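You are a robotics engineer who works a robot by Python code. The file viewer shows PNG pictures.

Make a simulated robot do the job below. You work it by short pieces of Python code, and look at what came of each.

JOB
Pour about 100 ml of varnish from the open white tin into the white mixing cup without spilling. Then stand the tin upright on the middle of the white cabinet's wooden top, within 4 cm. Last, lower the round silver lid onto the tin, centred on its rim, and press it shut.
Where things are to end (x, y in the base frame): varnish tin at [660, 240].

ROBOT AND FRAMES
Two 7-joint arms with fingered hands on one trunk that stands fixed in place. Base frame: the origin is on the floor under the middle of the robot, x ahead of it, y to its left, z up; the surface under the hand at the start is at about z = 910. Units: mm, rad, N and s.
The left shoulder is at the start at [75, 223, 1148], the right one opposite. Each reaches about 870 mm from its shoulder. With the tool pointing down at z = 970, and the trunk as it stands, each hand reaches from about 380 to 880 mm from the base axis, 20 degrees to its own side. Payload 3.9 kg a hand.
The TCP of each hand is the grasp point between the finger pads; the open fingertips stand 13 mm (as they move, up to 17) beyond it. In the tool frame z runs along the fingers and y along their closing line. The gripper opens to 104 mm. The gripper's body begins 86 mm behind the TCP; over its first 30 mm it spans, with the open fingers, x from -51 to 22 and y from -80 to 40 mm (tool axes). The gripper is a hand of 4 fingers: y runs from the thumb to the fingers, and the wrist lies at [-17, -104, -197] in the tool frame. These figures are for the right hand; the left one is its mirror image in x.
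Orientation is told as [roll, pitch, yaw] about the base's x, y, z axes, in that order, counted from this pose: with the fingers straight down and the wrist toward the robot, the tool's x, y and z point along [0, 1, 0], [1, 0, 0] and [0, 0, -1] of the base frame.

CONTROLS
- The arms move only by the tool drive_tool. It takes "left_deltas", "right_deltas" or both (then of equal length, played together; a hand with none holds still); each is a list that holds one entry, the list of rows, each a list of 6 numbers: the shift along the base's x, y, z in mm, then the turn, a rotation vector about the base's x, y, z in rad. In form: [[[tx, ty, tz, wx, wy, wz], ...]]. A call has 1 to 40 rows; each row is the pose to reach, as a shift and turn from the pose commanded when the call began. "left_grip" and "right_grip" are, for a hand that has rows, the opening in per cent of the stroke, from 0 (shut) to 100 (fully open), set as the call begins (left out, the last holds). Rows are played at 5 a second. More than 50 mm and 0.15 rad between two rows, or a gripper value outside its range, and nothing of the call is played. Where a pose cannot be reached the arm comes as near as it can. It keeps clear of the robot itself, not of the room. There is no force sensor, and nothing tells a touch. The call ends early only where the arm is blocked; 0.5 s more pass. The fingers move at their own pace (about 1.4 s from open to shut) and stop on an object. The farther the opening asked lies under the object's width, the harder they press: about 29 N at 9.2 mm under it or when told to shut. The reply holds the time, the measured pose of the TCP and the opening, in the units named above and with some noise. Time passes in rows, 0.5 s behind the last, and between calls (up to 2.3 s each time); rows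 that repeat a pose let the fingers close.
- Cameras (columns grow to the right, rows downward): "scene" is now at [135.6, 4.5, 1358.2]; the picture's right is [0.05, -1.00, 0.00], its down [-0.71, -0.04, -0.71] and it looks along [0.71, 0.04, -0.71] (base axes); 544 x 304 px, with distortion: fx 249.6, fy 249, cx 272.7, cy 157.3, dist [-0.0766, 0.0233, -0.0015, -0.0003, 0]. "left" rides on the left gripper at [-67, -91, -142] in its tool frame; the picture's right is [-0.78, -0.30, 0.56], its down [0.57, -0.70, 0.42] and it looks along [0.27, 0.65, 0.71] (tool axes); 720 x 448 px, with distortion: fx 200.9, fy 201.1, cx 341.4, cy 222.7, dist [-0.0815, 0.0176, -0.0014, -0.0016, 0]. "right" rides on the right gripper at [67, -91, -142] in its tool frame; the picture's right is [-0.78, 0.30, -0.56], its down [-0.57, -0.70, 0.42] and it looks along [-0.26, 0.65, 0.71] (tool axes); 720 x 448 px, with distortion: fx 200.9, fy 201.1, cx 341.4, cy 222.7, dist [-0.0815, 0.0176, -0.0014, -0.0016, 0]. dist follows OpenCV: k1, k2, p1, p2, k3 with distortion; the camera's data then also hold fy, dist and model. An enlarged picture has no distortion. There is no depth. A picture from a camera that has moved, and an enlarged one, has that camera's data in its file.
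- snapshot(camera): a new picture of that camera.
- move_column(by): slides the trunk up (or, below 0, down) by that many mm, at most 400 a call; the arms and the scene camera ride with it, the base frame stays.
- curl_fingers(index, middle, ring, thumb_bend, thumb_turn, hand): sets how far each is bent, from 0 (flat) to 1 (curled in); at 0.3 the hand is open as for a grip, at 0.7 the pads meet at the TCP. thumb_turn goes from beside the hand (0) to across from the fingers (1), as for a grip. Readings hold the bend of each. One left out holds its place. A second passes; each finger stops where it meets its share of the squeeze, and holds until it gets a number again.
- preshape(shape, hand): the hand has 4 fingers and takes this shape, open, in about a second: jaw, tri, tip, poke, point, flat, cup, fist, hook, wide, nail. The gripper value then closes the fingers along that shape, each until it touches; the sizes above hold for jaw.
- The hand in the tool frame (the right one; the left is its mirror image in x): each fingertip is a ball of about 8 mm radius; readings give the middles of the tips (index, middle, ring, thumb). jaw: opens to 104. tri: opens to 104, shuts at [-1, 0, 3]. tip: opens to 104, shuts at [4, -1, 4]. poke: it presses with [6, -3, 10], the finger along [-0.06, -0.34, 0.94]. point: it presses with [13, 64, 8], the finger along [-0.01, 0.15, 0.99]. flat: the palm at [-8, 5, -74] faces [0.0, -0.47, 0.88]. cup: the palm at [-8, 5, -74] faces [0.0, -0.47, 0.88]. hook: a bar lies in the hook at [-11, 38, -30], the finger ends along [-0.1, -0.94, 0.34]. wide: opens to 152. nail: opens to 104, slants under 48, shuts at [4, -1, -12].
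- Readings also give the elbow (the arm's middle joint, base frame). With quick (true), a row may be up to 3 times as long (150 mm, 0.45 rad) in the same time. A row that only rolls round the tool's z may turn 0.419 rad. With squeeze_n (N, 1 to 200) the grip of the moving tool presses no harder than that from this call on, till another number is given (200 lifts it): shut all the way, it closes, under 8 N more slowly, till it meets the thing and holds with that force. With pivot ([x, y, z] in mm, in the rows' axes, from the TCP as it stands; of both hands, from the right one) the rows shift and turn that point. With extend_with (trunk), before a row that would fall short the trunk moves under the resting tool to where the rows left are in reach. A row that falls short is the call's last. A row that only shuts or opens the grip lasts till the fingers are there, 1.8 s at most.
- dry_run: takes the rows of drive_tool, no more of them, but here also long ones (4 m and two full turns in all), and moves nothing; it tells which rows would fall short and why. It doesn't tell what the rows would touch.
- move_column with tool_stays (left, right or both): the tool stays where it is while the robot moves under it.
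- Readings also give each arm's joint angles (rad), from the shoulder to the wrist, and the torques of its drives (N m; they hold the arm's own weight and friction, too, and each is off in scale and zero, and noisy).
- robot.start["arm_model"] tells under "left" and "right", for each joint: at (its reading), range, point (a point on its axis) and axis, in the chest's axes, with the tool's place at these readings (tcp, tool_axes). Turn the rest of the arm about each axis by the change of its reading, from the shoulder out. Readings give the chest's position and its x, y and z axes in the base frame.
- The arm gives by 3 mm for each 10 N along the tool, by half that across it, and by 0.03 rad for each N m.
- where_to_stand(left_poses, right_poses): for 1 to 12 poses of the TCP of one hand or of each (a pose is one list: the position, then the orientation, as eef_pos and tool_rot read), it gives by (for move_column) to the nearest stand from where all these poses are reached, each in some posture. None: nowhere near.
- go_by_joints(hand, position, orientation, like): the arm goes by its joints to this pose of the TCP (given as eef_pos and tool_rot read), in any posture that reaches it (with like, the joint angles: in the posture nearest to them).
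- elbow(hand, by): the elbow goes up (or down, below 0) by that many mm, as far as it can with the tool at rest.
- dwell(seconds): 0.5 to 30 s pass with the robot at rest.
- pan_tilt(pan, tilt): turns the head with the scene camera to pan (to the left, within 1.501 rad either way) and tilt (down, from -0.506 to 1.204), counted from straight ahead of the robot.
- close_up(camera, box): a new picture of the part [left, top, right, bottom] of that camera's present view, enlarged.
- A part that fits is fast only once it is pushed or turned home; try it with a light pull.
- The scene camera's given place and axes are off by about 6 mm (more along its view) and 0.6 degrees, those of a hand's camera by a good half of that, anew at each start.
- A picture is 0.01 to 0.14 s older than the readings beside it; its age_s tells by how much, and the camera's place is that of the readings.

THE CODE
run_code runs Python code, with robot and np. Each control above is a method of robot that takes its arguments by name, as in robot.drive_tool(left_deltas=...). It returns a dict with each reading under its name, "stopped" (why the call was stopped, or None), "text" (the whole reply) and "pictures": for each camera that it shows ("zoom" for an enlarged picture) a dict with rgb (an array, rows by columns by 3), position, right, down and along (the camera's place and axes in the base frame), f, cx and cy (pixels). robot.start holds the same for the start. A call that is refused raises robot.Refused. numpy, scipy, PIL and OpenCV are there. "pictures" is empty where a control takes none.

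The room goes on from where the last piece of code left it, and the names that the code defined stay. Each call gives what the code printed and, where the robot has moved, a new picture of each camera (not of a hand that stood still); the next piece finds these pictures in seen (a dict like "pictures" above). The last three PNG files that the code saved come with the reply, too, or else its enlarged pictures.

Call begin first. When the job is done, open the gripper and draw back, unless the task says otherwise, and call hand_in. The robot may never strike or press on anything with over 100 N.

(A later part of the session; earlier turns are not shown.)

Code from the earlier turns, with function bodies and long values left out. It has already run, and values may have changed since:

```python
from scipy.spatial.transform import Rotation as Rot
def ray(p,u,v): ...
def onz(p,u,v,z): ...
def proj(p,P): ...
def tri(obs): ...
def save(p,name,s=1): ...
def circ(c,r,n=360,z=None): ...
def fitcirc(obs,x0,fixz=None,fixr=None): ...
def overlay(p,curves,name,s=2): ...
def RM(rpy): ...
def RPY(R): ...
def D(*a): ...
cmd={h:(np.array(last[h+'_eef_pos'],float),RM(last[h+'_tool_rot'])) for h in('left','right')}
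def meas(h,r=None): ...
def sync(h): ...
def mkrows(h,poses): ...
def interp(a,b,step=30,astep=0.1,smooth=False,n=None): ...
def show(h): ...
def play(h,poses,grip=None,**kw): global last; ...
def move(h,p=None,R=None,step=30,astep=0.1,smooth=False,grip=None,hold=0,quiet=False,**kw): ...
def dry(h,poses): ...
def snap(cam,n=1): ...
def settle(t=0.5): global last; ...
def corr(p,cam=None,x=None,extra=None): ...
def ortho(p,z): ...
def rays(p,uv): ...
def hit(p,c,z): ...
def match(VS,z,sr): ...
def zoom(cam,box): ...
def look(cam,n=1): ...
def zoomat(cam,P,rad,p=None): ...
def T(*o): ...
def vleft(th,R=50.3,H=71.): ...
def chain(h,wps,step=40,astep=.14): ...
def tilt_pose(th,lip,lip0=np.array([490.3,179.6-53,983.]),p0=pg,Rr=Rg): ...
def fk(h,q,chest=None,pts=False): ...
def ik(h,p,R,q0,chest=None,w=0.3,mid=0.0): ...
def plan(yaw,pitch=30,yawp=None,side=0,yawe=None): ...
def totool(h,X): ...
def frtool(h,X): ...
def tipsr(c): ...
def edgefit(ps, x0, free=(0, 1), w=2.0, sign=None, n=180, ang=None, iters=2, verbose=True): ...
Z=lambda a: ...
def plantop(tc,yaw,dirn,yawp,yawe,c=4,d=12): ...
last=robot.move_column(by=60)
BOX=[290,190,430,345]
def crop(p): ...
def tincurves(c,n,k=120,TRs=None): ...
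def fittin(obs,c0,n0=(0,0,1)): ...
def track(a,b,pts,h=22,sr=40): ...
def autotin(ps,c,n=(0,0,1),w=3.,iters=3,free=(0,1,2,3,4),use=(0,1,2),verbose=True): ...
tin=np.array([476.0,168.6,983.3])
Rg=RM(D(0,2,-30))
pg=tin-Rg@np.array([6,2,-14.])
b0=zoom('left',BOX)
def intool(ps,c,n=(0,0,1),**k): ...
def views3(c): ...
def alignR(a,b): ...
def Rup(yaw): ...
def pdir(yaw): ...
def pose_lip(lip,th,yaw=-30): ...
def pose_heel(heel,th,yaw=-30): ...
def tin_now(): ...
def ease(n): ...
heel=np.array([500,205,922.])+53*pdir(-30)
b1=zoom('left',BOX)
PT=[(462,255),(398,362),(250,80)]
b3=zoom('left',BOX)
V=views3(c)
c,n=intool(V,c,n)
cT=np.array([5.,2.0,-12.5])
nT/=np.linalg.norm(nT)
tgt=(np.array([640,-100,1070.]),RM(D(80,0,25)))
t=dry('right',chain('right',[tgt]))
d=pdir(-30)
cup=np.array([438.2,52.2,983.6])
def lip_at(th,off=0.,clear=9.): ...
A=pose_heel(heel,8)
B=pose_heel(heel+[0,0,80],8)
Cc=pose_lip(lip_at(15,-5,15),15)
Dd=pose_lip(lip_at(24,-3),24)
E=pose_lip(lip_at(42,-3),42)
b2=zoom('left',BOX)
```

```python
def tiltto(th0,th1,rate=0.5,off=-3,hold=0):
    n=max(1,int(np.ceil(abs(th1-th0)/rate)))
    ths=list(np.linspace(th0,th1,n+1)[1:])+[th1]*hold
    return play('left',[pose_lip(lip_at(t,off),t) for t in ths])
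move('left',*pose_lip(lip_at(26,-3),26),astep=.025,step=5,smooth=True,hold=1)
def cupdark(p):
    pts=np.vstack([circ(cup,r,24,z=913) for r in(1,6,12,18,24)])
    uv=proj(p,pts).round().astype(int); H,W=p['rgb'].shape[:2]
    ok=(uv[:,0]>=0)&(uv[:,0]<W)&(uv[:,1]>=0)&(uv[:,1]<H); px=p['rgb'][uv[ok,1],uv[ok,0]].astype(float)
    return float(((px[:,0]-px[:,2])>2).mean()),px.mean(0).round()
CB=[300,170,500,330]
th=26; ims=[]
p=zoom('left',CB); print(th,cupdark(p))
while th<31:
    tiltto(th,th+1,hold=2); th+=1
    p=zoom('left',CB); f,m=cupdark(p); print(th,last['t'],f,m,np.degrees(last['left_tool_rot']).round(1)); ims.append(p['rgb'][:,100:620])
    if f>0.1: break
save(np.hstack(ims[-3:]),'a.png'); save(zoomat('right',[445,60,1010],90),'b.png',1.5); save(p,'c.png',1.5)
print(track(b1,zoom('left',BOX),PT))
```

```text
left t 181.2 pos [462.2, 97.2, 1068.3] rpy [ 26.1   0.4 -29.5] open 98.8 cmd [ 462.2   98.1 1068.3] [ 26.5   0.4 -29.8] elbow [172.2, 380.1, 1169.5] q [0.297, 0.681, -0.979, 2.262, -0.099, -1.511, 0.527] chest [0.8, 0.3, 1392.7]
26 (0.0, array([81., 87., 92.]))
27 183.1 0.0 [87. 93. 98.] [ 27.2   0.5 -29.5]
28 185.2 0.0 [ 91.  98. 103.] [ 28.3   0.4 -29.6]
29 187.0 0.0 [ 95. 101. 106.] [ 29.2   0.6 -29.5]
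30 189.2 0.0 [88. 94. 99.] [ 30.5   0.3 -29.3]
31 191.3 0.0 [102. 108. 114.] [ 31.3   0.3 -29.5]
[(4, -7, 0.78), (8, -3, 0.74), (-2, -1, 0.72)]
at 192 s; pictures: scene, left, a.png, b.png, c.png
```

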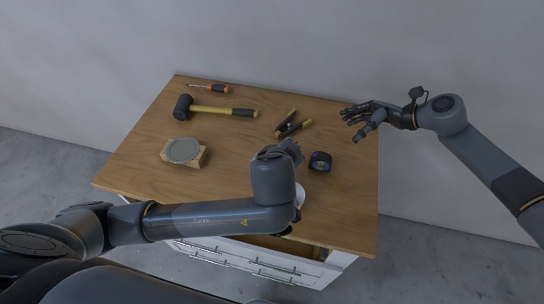

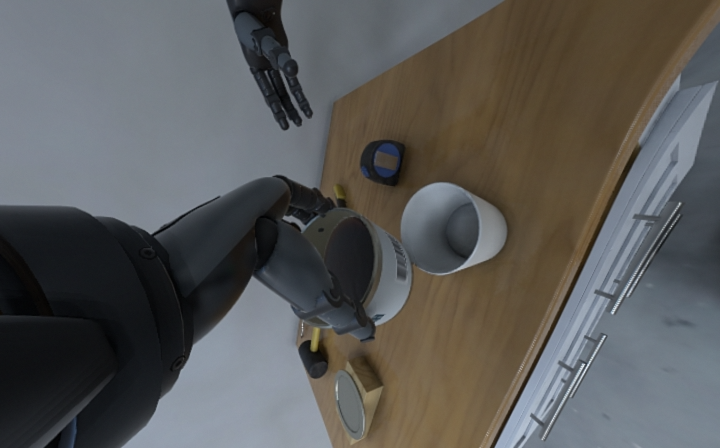

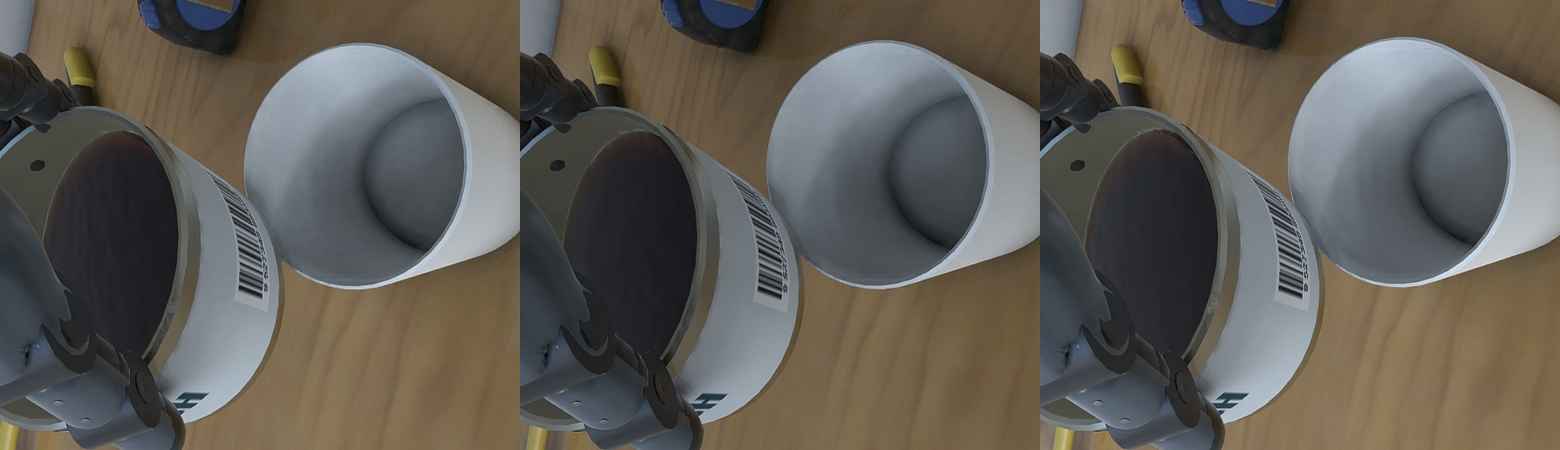

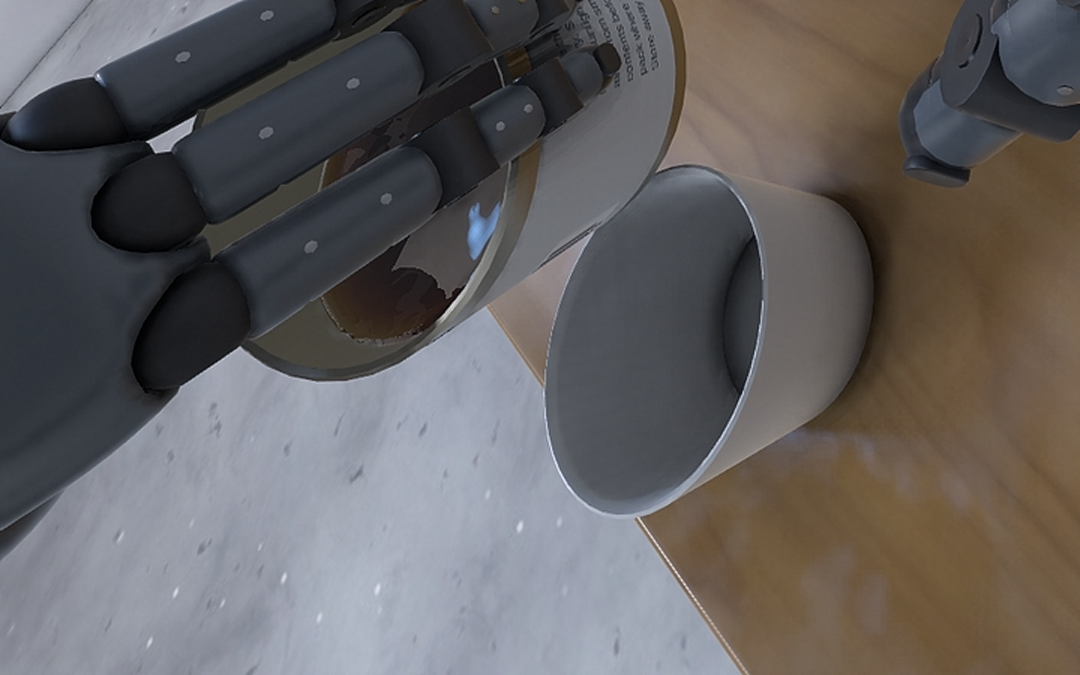

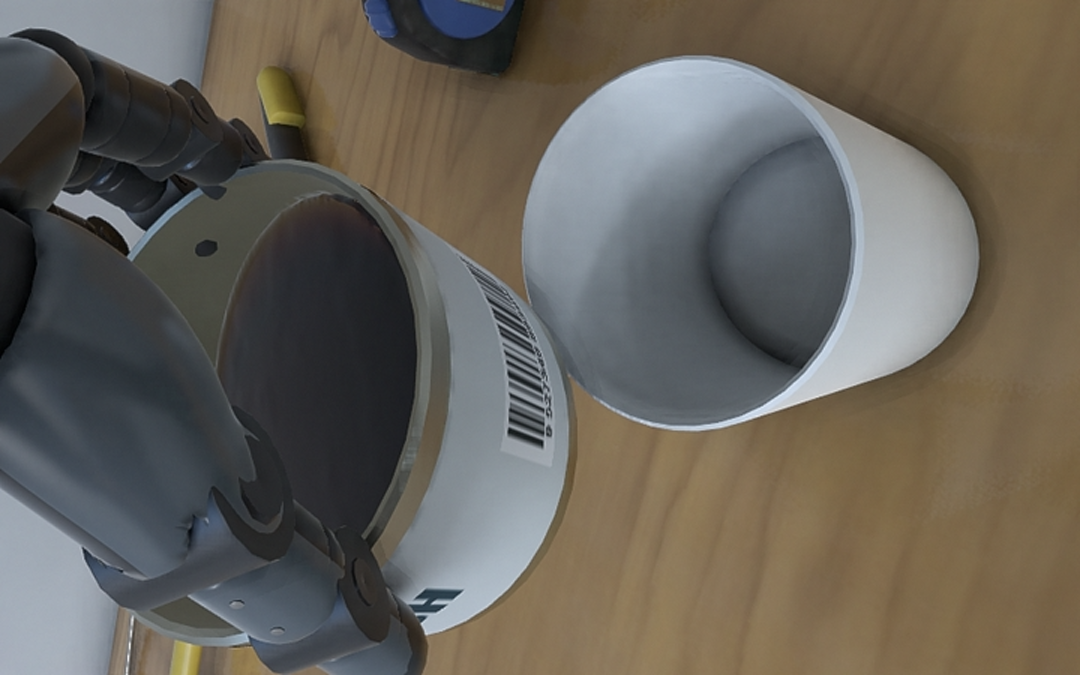

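```python
def lipinfo():
    c,n=tin_now(); c2=c-25*n
    V=[zoomat('right',c2,80),zoomat('left',c2,80)]
    c,n=intool(V,c,n,w=4,iters=4)
    dd=np.r_[n[:2],0]/np.hypot(*n[:2]); u=dd-n*(dd@n); u/=np.linalg.norm(u)
    lip=c+53*u; hl=lip-73.3*n
    print('   tilt',np.degrees(np.arccos(n[2])).round(1),'dir',dd.round(2),'lip-cup',(lip-cup).round(1),'heel-cup',(hl-cup).round(1))
    return c,n,V,lip
c,n,V,lip=lipinfo()
overlay(V[0],tincurves(c,n)[0]+[circ(cup,45,90)],'a.png',1.5); overlay(V[1],tincurves(c,n)[0]+[circ(cup,45,90)],'b.png',1.5)
```

```text
tin [ 464.3   97.7 1081.2] lean [-13.3 -21.8] med 0.32 168
   in tool [ 7.5  1.5 -9.5] [ 4.8 -1.2] tip depth [-15.2 -15.5  -9.1 -10.5] r [59.3 56.2 58.2 61.9]
   tilt 26.5 dir [-0.52 -0.85  0.  ] lip-cup [ 1.4  5.  74. ] heel-cup [18.5 33.   8.4]
at 192 s; pictures: a.png, b.png
```

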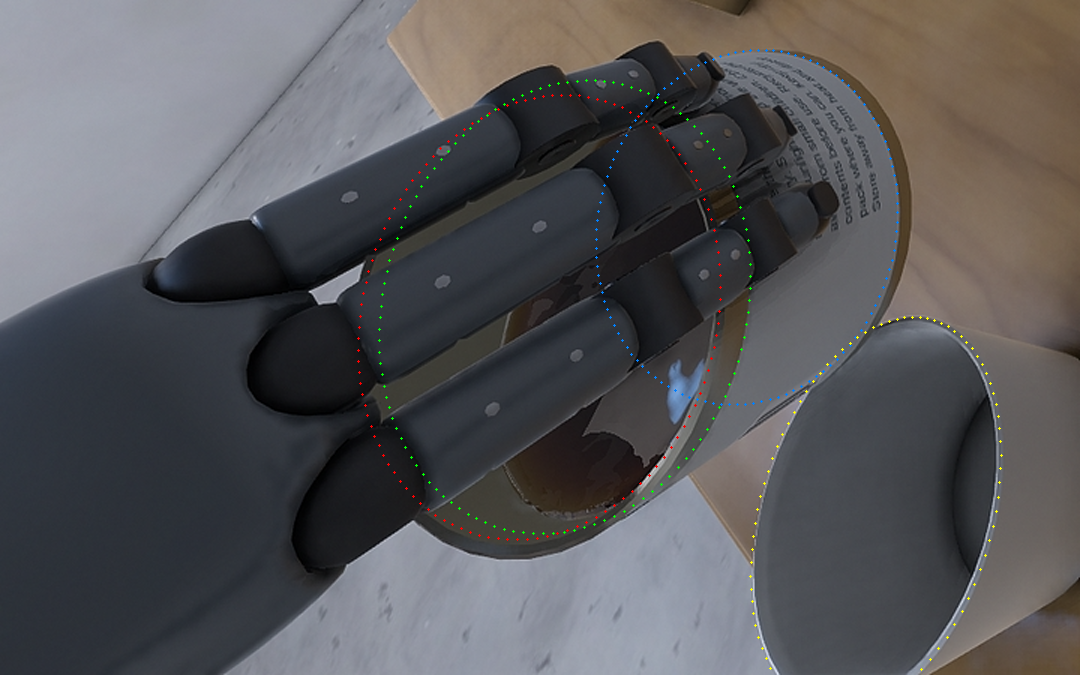

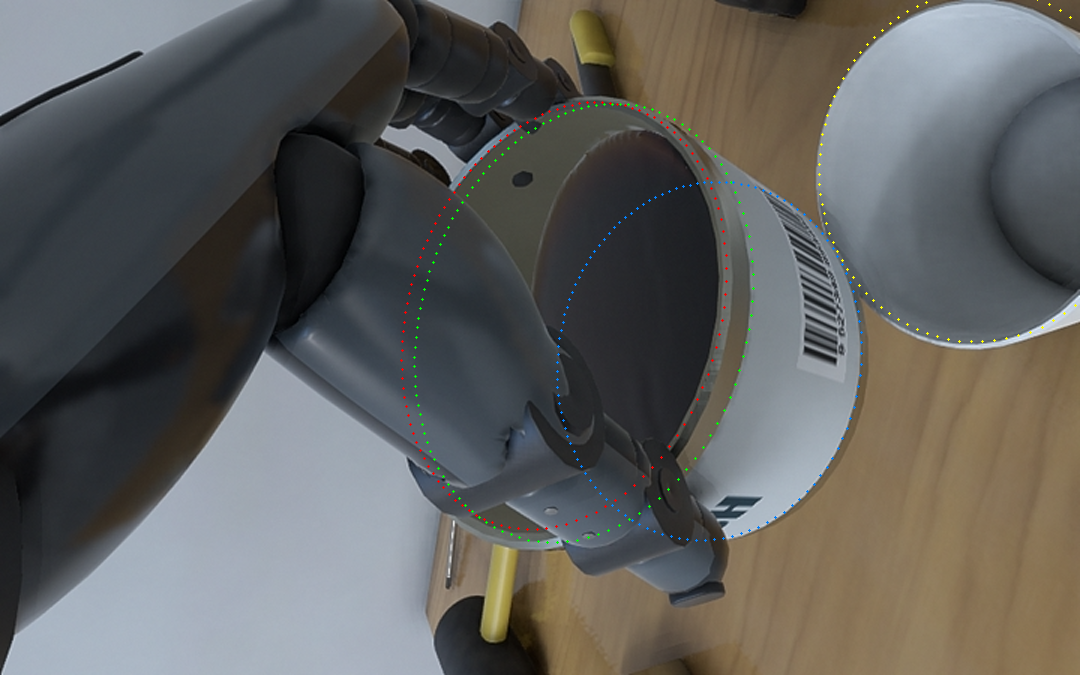

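```python
cT=np.array([7.,1.7,-10.3]); nT=np.array([np.radians(4.2),np.radians(-1.0),-1.]); nT/=np.linalg.norm(nT)
print(pose_lip(lip_at(27.3,-3),27.3)[0],np.degrees(RPY(pose_lip(lip_at(27.3,-3),27.3)[1])),cmd['left'][0])
tiltto(27.3,32,rate=0.45,hold=1)
p=zoom('left',CB); print(last['t'],cupdark(p)); save(p,'c.png',1.5)
save(zoomat('right',[445,60,1010],90),'b.png',1.5)
print(track(b1,zoom('left',BOX),PT))
```

```text
[ 461.31535069   96.00388538 1069.63165459] [ 31.4959002    0.86939934 -29.51015321] [ 461.71768476   97.15220286 1069.47221296]
194.6 (0.0, array([108., 114., 120.]))
[(5, -9, 0.76), (-16, -18, 0.72), (-1, -1, 0.79)]
at 197 s; pictures: scene, left, c.png, b.png
```

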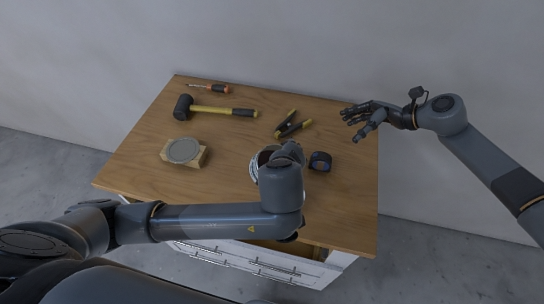

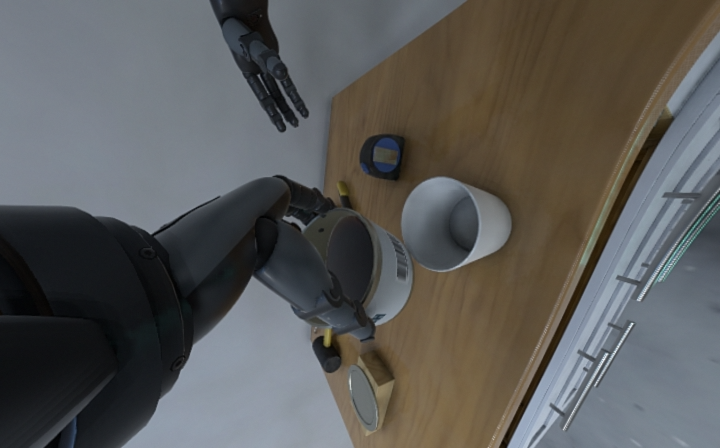

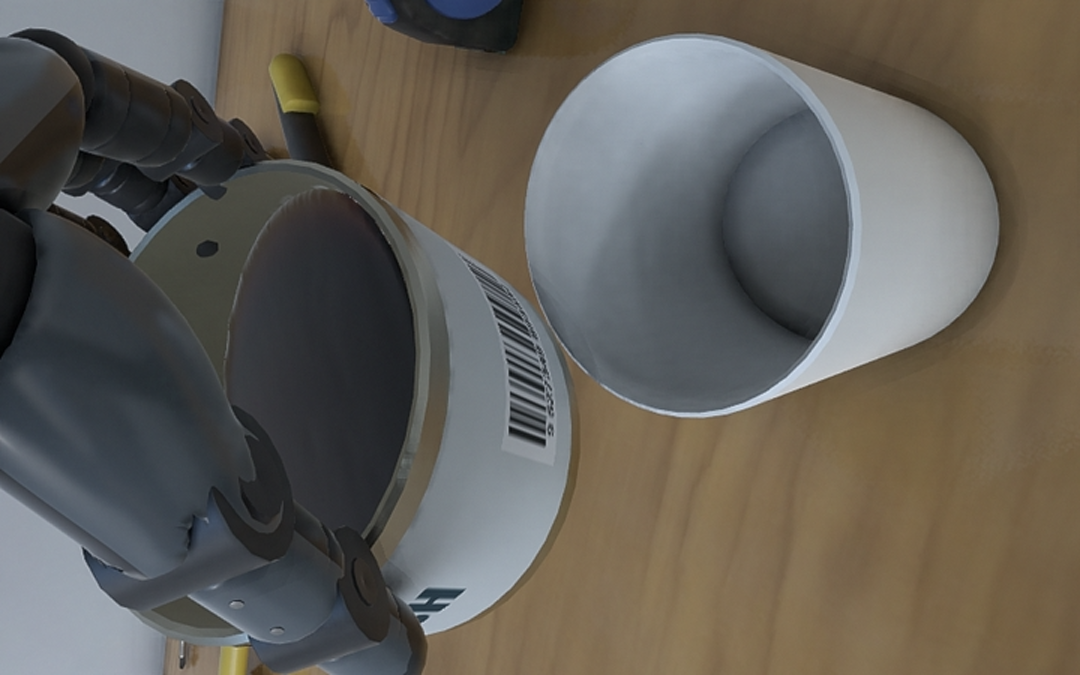

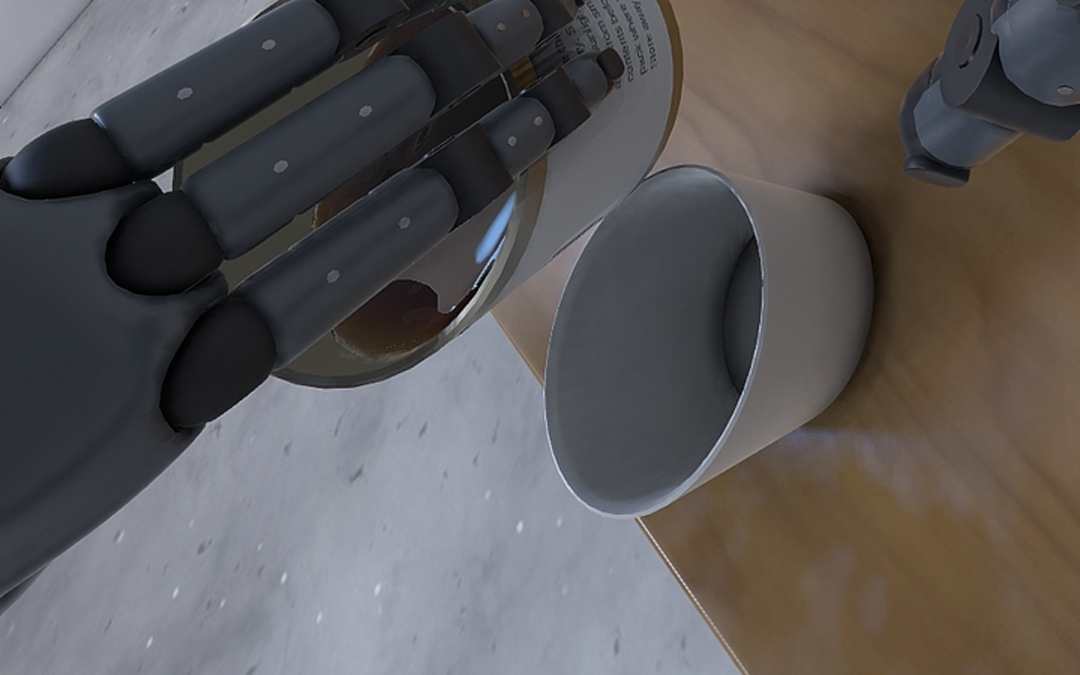

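```python
th=32; ims=[]
while th<35:
    tiltto(th,th+1,rate=0.5,hold=1); th+=1
    p=zoom('left',CB); f,m=cupdark(p); print(th,last['t'],f,m,np.degrees(last['left_tool_rot']).round(1)); ims.append(p['rgb'][:,100:620])
    if f>0.03: break
save(np.hstack(ims[-3:]),'a.png'); save(zoomat('right',[445,60,1010],90),'b.png',1.5); save(p,'c.png',1.5)
print(track(b1,zoom('left',BOX),PT))
```

```text
33 198.2 0.0 [115. 122. 128.] [ 37.    1.  -29.3]
34 200.1 0.0 [128. 135. 141.] [ 38.    0.9 -29.3]
35 202.0 0.0 [127. 134. 141.] [ 39.    0.9 -29.4]
[(6, -9, 0.75), (-17, -18, 0.73), (-1, -1, 0.76)]
at 202 s; pictures: scene, left, a.png, b.png, c.png
```

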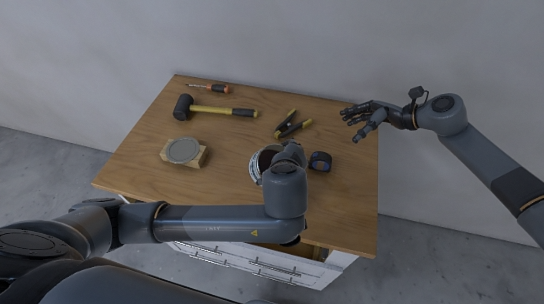

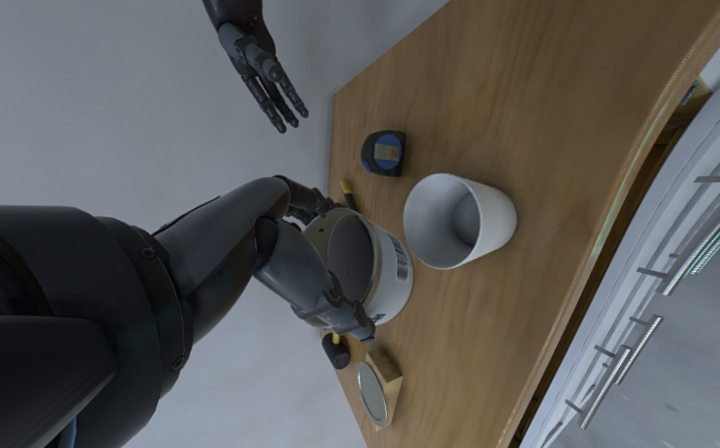

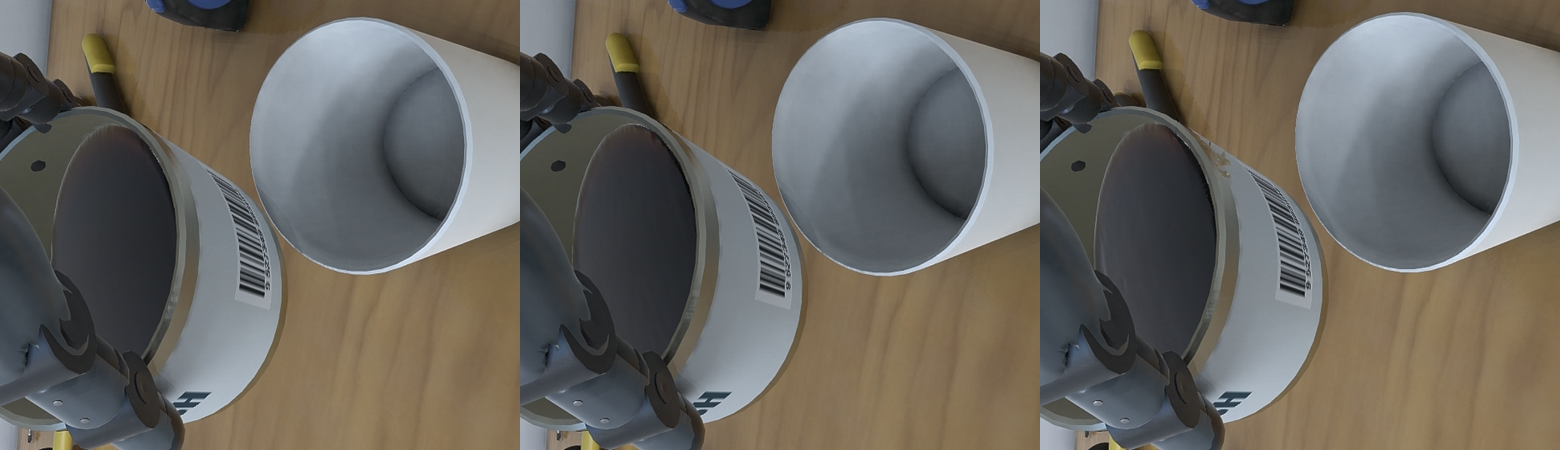

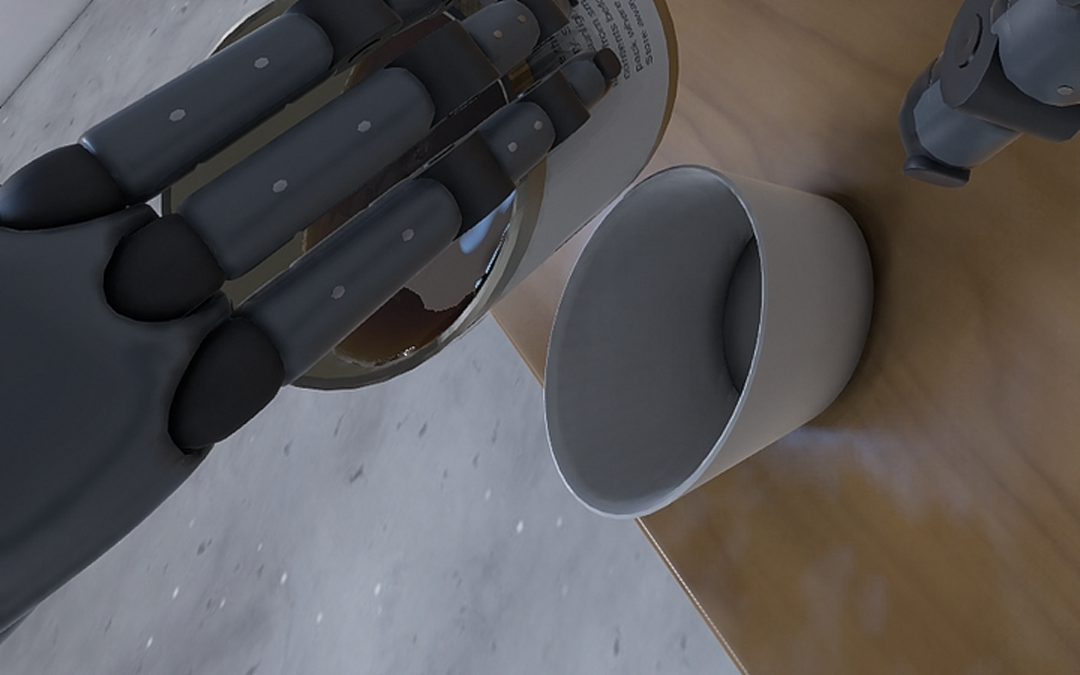

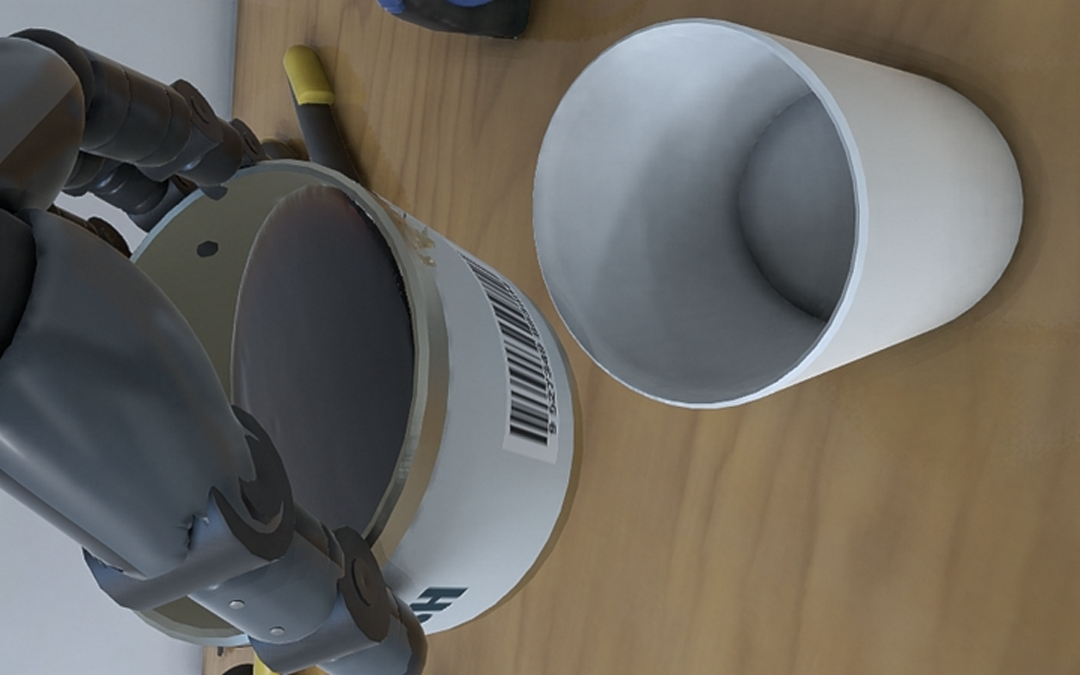

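```python
c,n,V,lip=lipinfo()
a=zoomat('left',lip,25); b=zoomat('right',lip,30)
save(a,'a.png',1.3); save(b,'b.png',1.3)
def levelcurve(c,n,z):
    cs,rad=tincurves(c,n,120); P=c+50.3*rad; return P+n*((z-P[:,2])/n[2])[:,None]
overlay(V[1],[tincurves(c,n)[0][0],levelcurve(c,n,lip[2]+1.5),levelcurve(c,n,lip[2]+6)],'c.png',1.5)
```

```text
tin [ 462.4   94.4 1082.2] lean [-15.  -27.3] med 0.41 176
   in tool [ 7.   0.9 -8.8] [ 6.  -0.4] tip depth [-14.1 -13.9  -7.  -10.7] r [59.9 57.1 59.2 61.1]
   tilt 33.0 dir [-0.48 -0.88  0.  ] lip-cup [ 2.8  3.3 69.8] heel-cup [22.  38.2  8.3]
at 202 s; pictures: a.png, b.png, c.png
```

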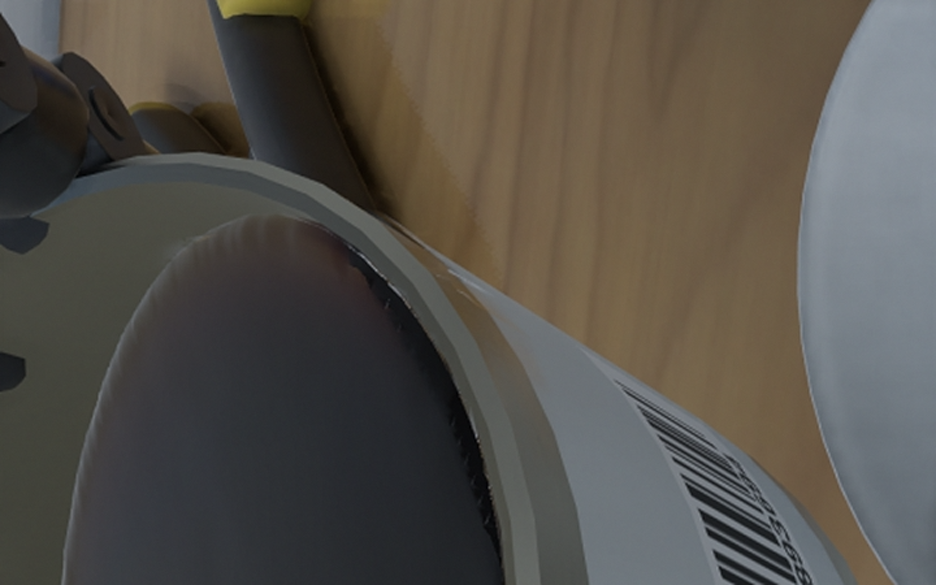

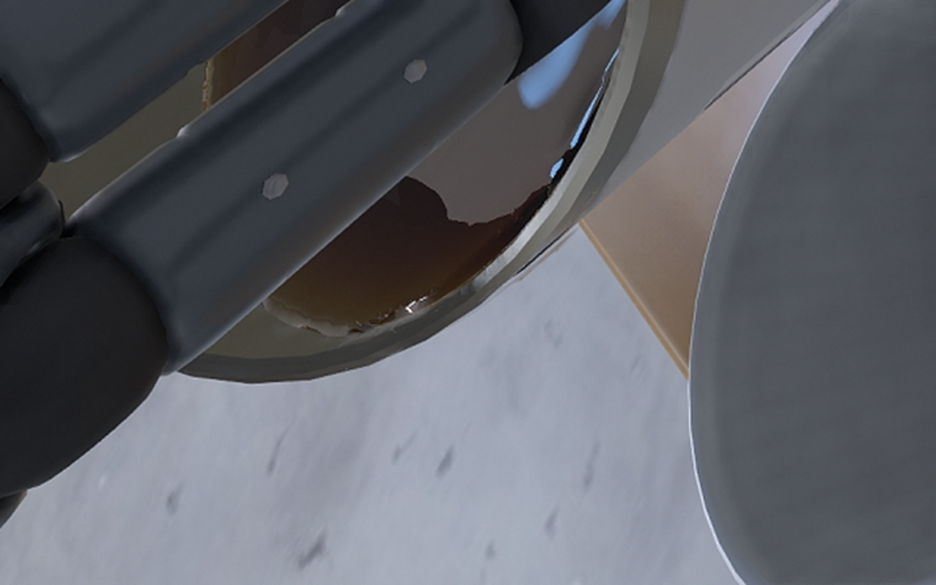

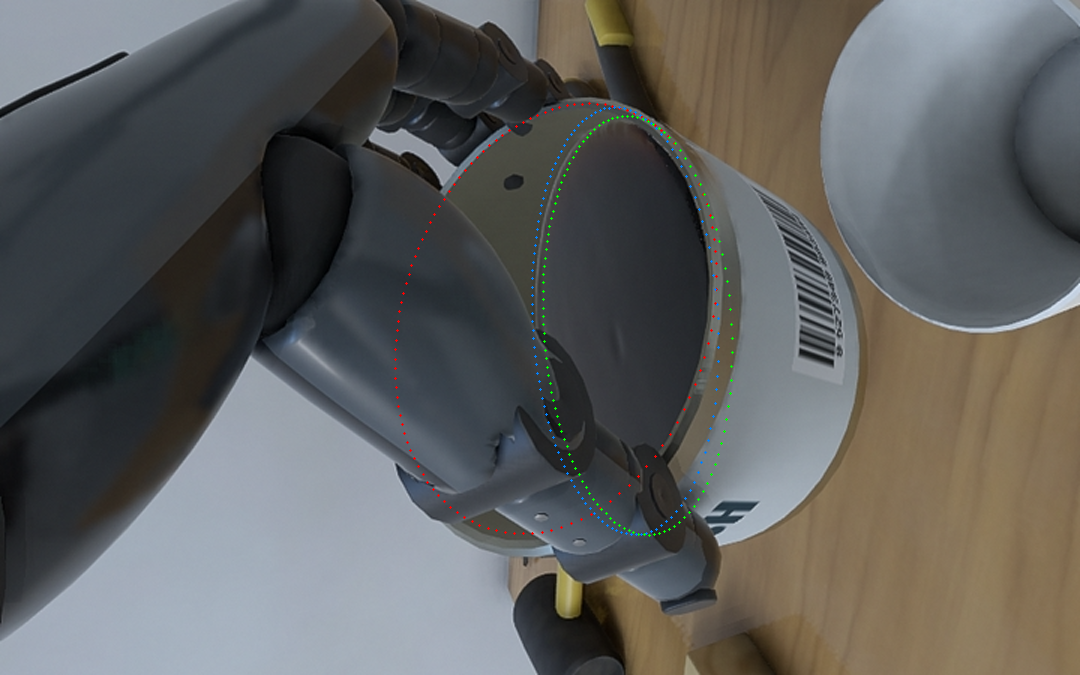

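```python
ims=[]
play('left',[pose_lip(lip_at(35+0.25*i,-3+2*i),35+0.25*i) for i in range(1,5)]+[pose_lip(lip_at(36,5),36)]); th=36
while True:
    p=zoom('left',CB); f,m=cupdark(p); print(th,last['t'],f,m,np.degrees(last['left_tool_rot']).round(1)); ims.append(p['rgb'][:,100:620])
    if f>0.03 or th>=38 or (len(ims)>1 and m.sum()<m0*0.8): break
    m0=m.sum()
    tiltto(th,th+1,rate=0.5,off=5,hold=0); th+=1
save(np.hstack(ims[-3:]),'a.png'); save(zoomat('right',[445,60,1010],90),'b.png',1.5); save(p,'c.png',1.5)
print(track(b1,zoom('left',BOX),PT))
```

```text
36 203.9 0.18333333333333332 [124. 128. 130.] [ 40.3   0.9 -29.2]
[(6, -10, 0.74), (-17, -18, 0.73), (-1, -1, 0.74)]
at 208 s; pictures: scene, left, a.png, b.png, c.png
```

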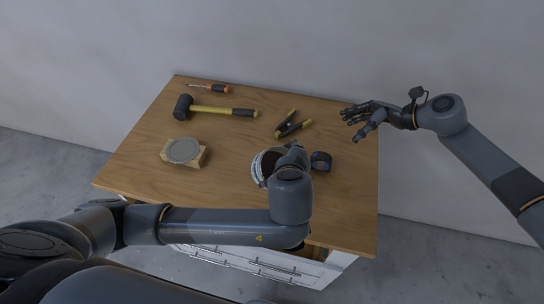

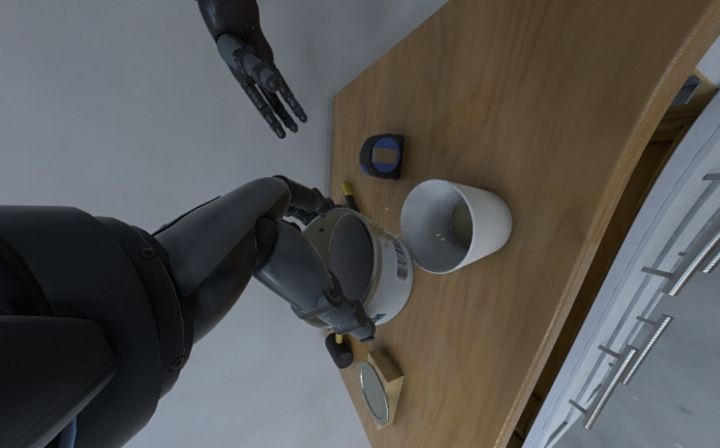

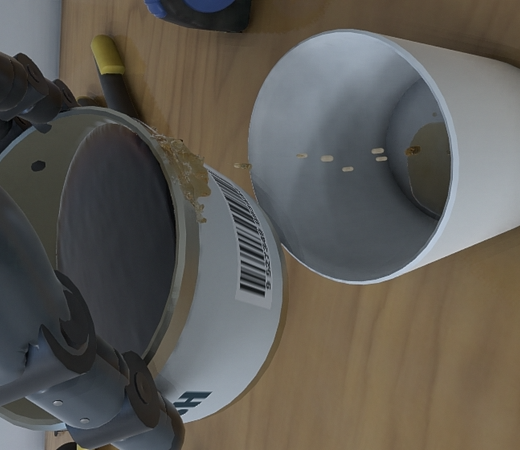

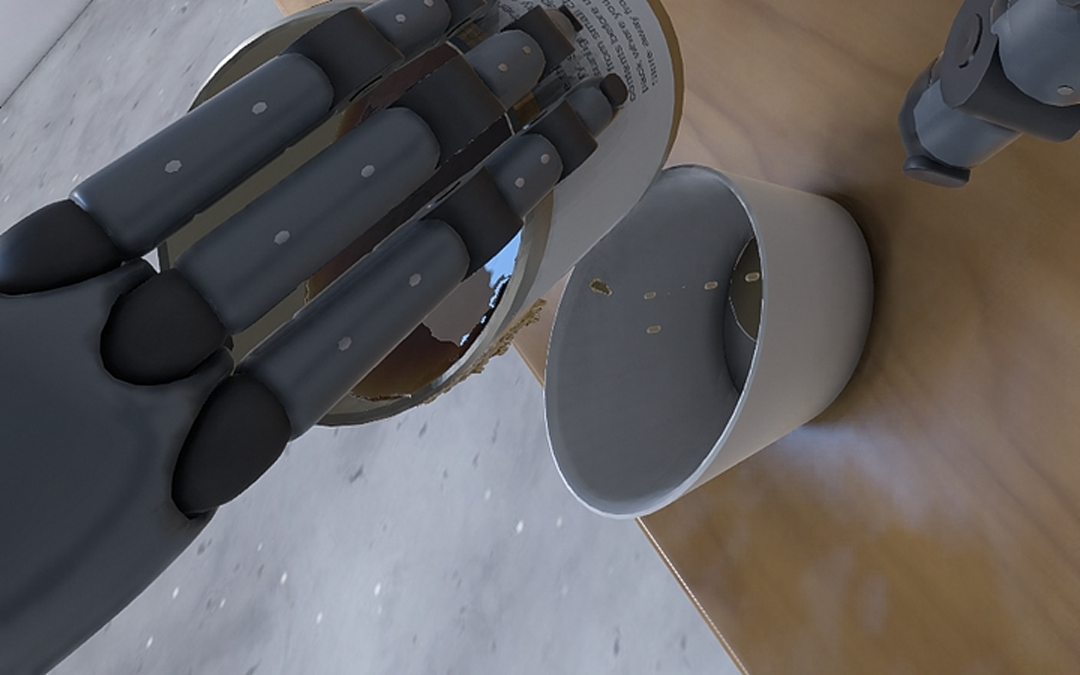

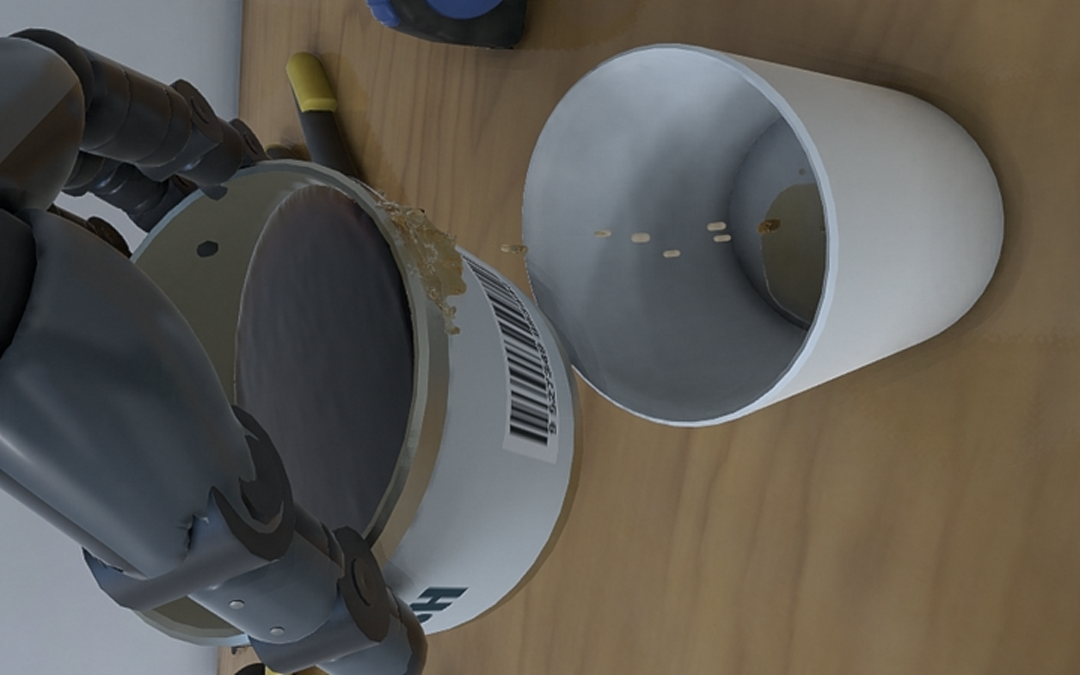

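```python
zr=zoomat('right',[445,60,1010],90)
lat=np.array([-d[1],d[0],0])
for a,b in[((770,226),(752,277)),((716,226),(711,286)),((640,238),(650,295)),((671,254),(653,329)),((515,248),(600,287)),((455,280),(540,305))]:
    X,e=T((p,*a,1.5),(zr,*b,1.5)); print(X,e,'along',((X-cup)@d).round(1),'lat',((X-cup)@lat).round(1))
save(zr,'b.png',1.5); save(zoom('left',CB),'c.png',1.5)
```

```text
[444.4  58.6 932.3] [1.8 1.8] along -8.6 lat 2.2
[443.6  57.2 954.7] [1.9 1.9] along -7.0 lat 2.2
[442.5  58.1 982. ] [1.7 1.7] along -7.3 lat 0.8
[434.4  57.5 977.5] [1.6 1.6] along -2.7 lat -5.9
[ 449.6   57.9 1011.4] [2.1 2.1] along -10.6 lat 7.0
[ 445.1   61.4 1029.6] [4.1 4.1] along -11.4 lat 1.4
at 212 s; pictures: b.png, c.png
```

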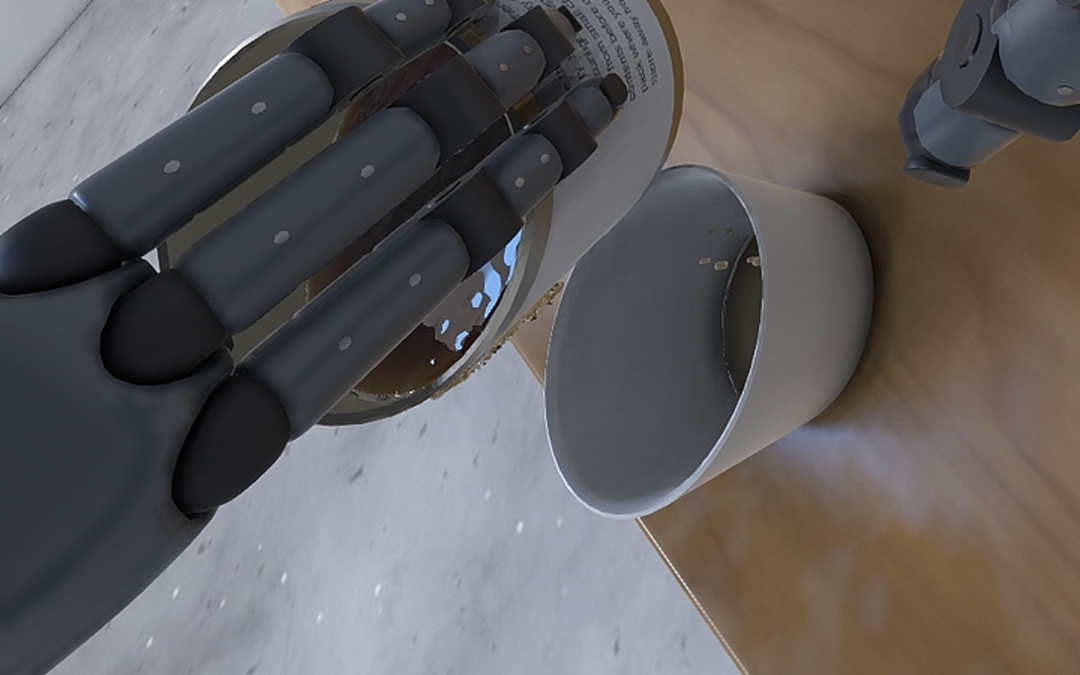

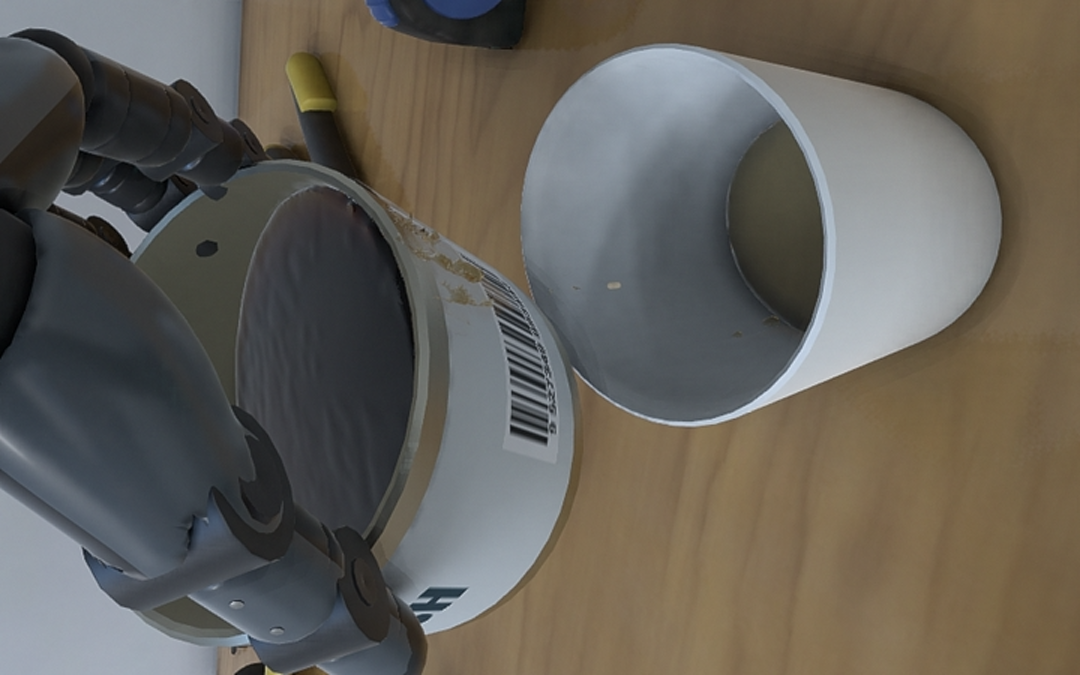

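```python
def offat(t): return 73.3*np.sin(np.radians(t-2))-34+1.3
def tilt2(th0,th1,rate=0.25,hold=0):
    n=max(1,int(np.ceil(abs(th1-th0)/rate)))
    ths=list(np.linspace(th0,th1,n+1)[1:])+[th1]*hold
    return play('left',[pose_lip(lip_at(t,offat(t)),t) for t in ths])
ims=[]
for a,b in[(36,38),(38,40),(40,41.5)]:
    tilt2(a,b,0.3); p=zoom('left',CB); ims.append(p['rgb'][:,100:620]); print(b,last['t'],last['left_eef_pos'],last['left_joint angles'])
th=41.5
zr=zoomat('right',[445,60,1010],90)
save(np.hstack(ims),'a.png'); save(zr,'b.png',1.5)
settle(1.5); p=zoom('left',CB); save(p,'c.png',1.5)
print(track(b1,zoom('left',BOX),PT))
```

```text
38 217.0 [453.0, 82.2, 1070.2] [0.405, 0.583, -1.197, 2.157, -0.354, -1.698, 0.517]
40 219.8 [452.5, 79.0, 1069.9] [0.415, 0.569, -1.22, 2.14, -0.379, -1.716, 0.513]
41.5 222.2 [451.7, 78.6, 1070.0] [0.424, 0.557, -1.243, 2.119, -0.41, -1.731, 0.511]
[(7, -10, 0.71), (-17, -19, 0.74), (0, 0, 0.74)]
at 229 s; pictures: scene, left, a.png, b.png, c.png
```

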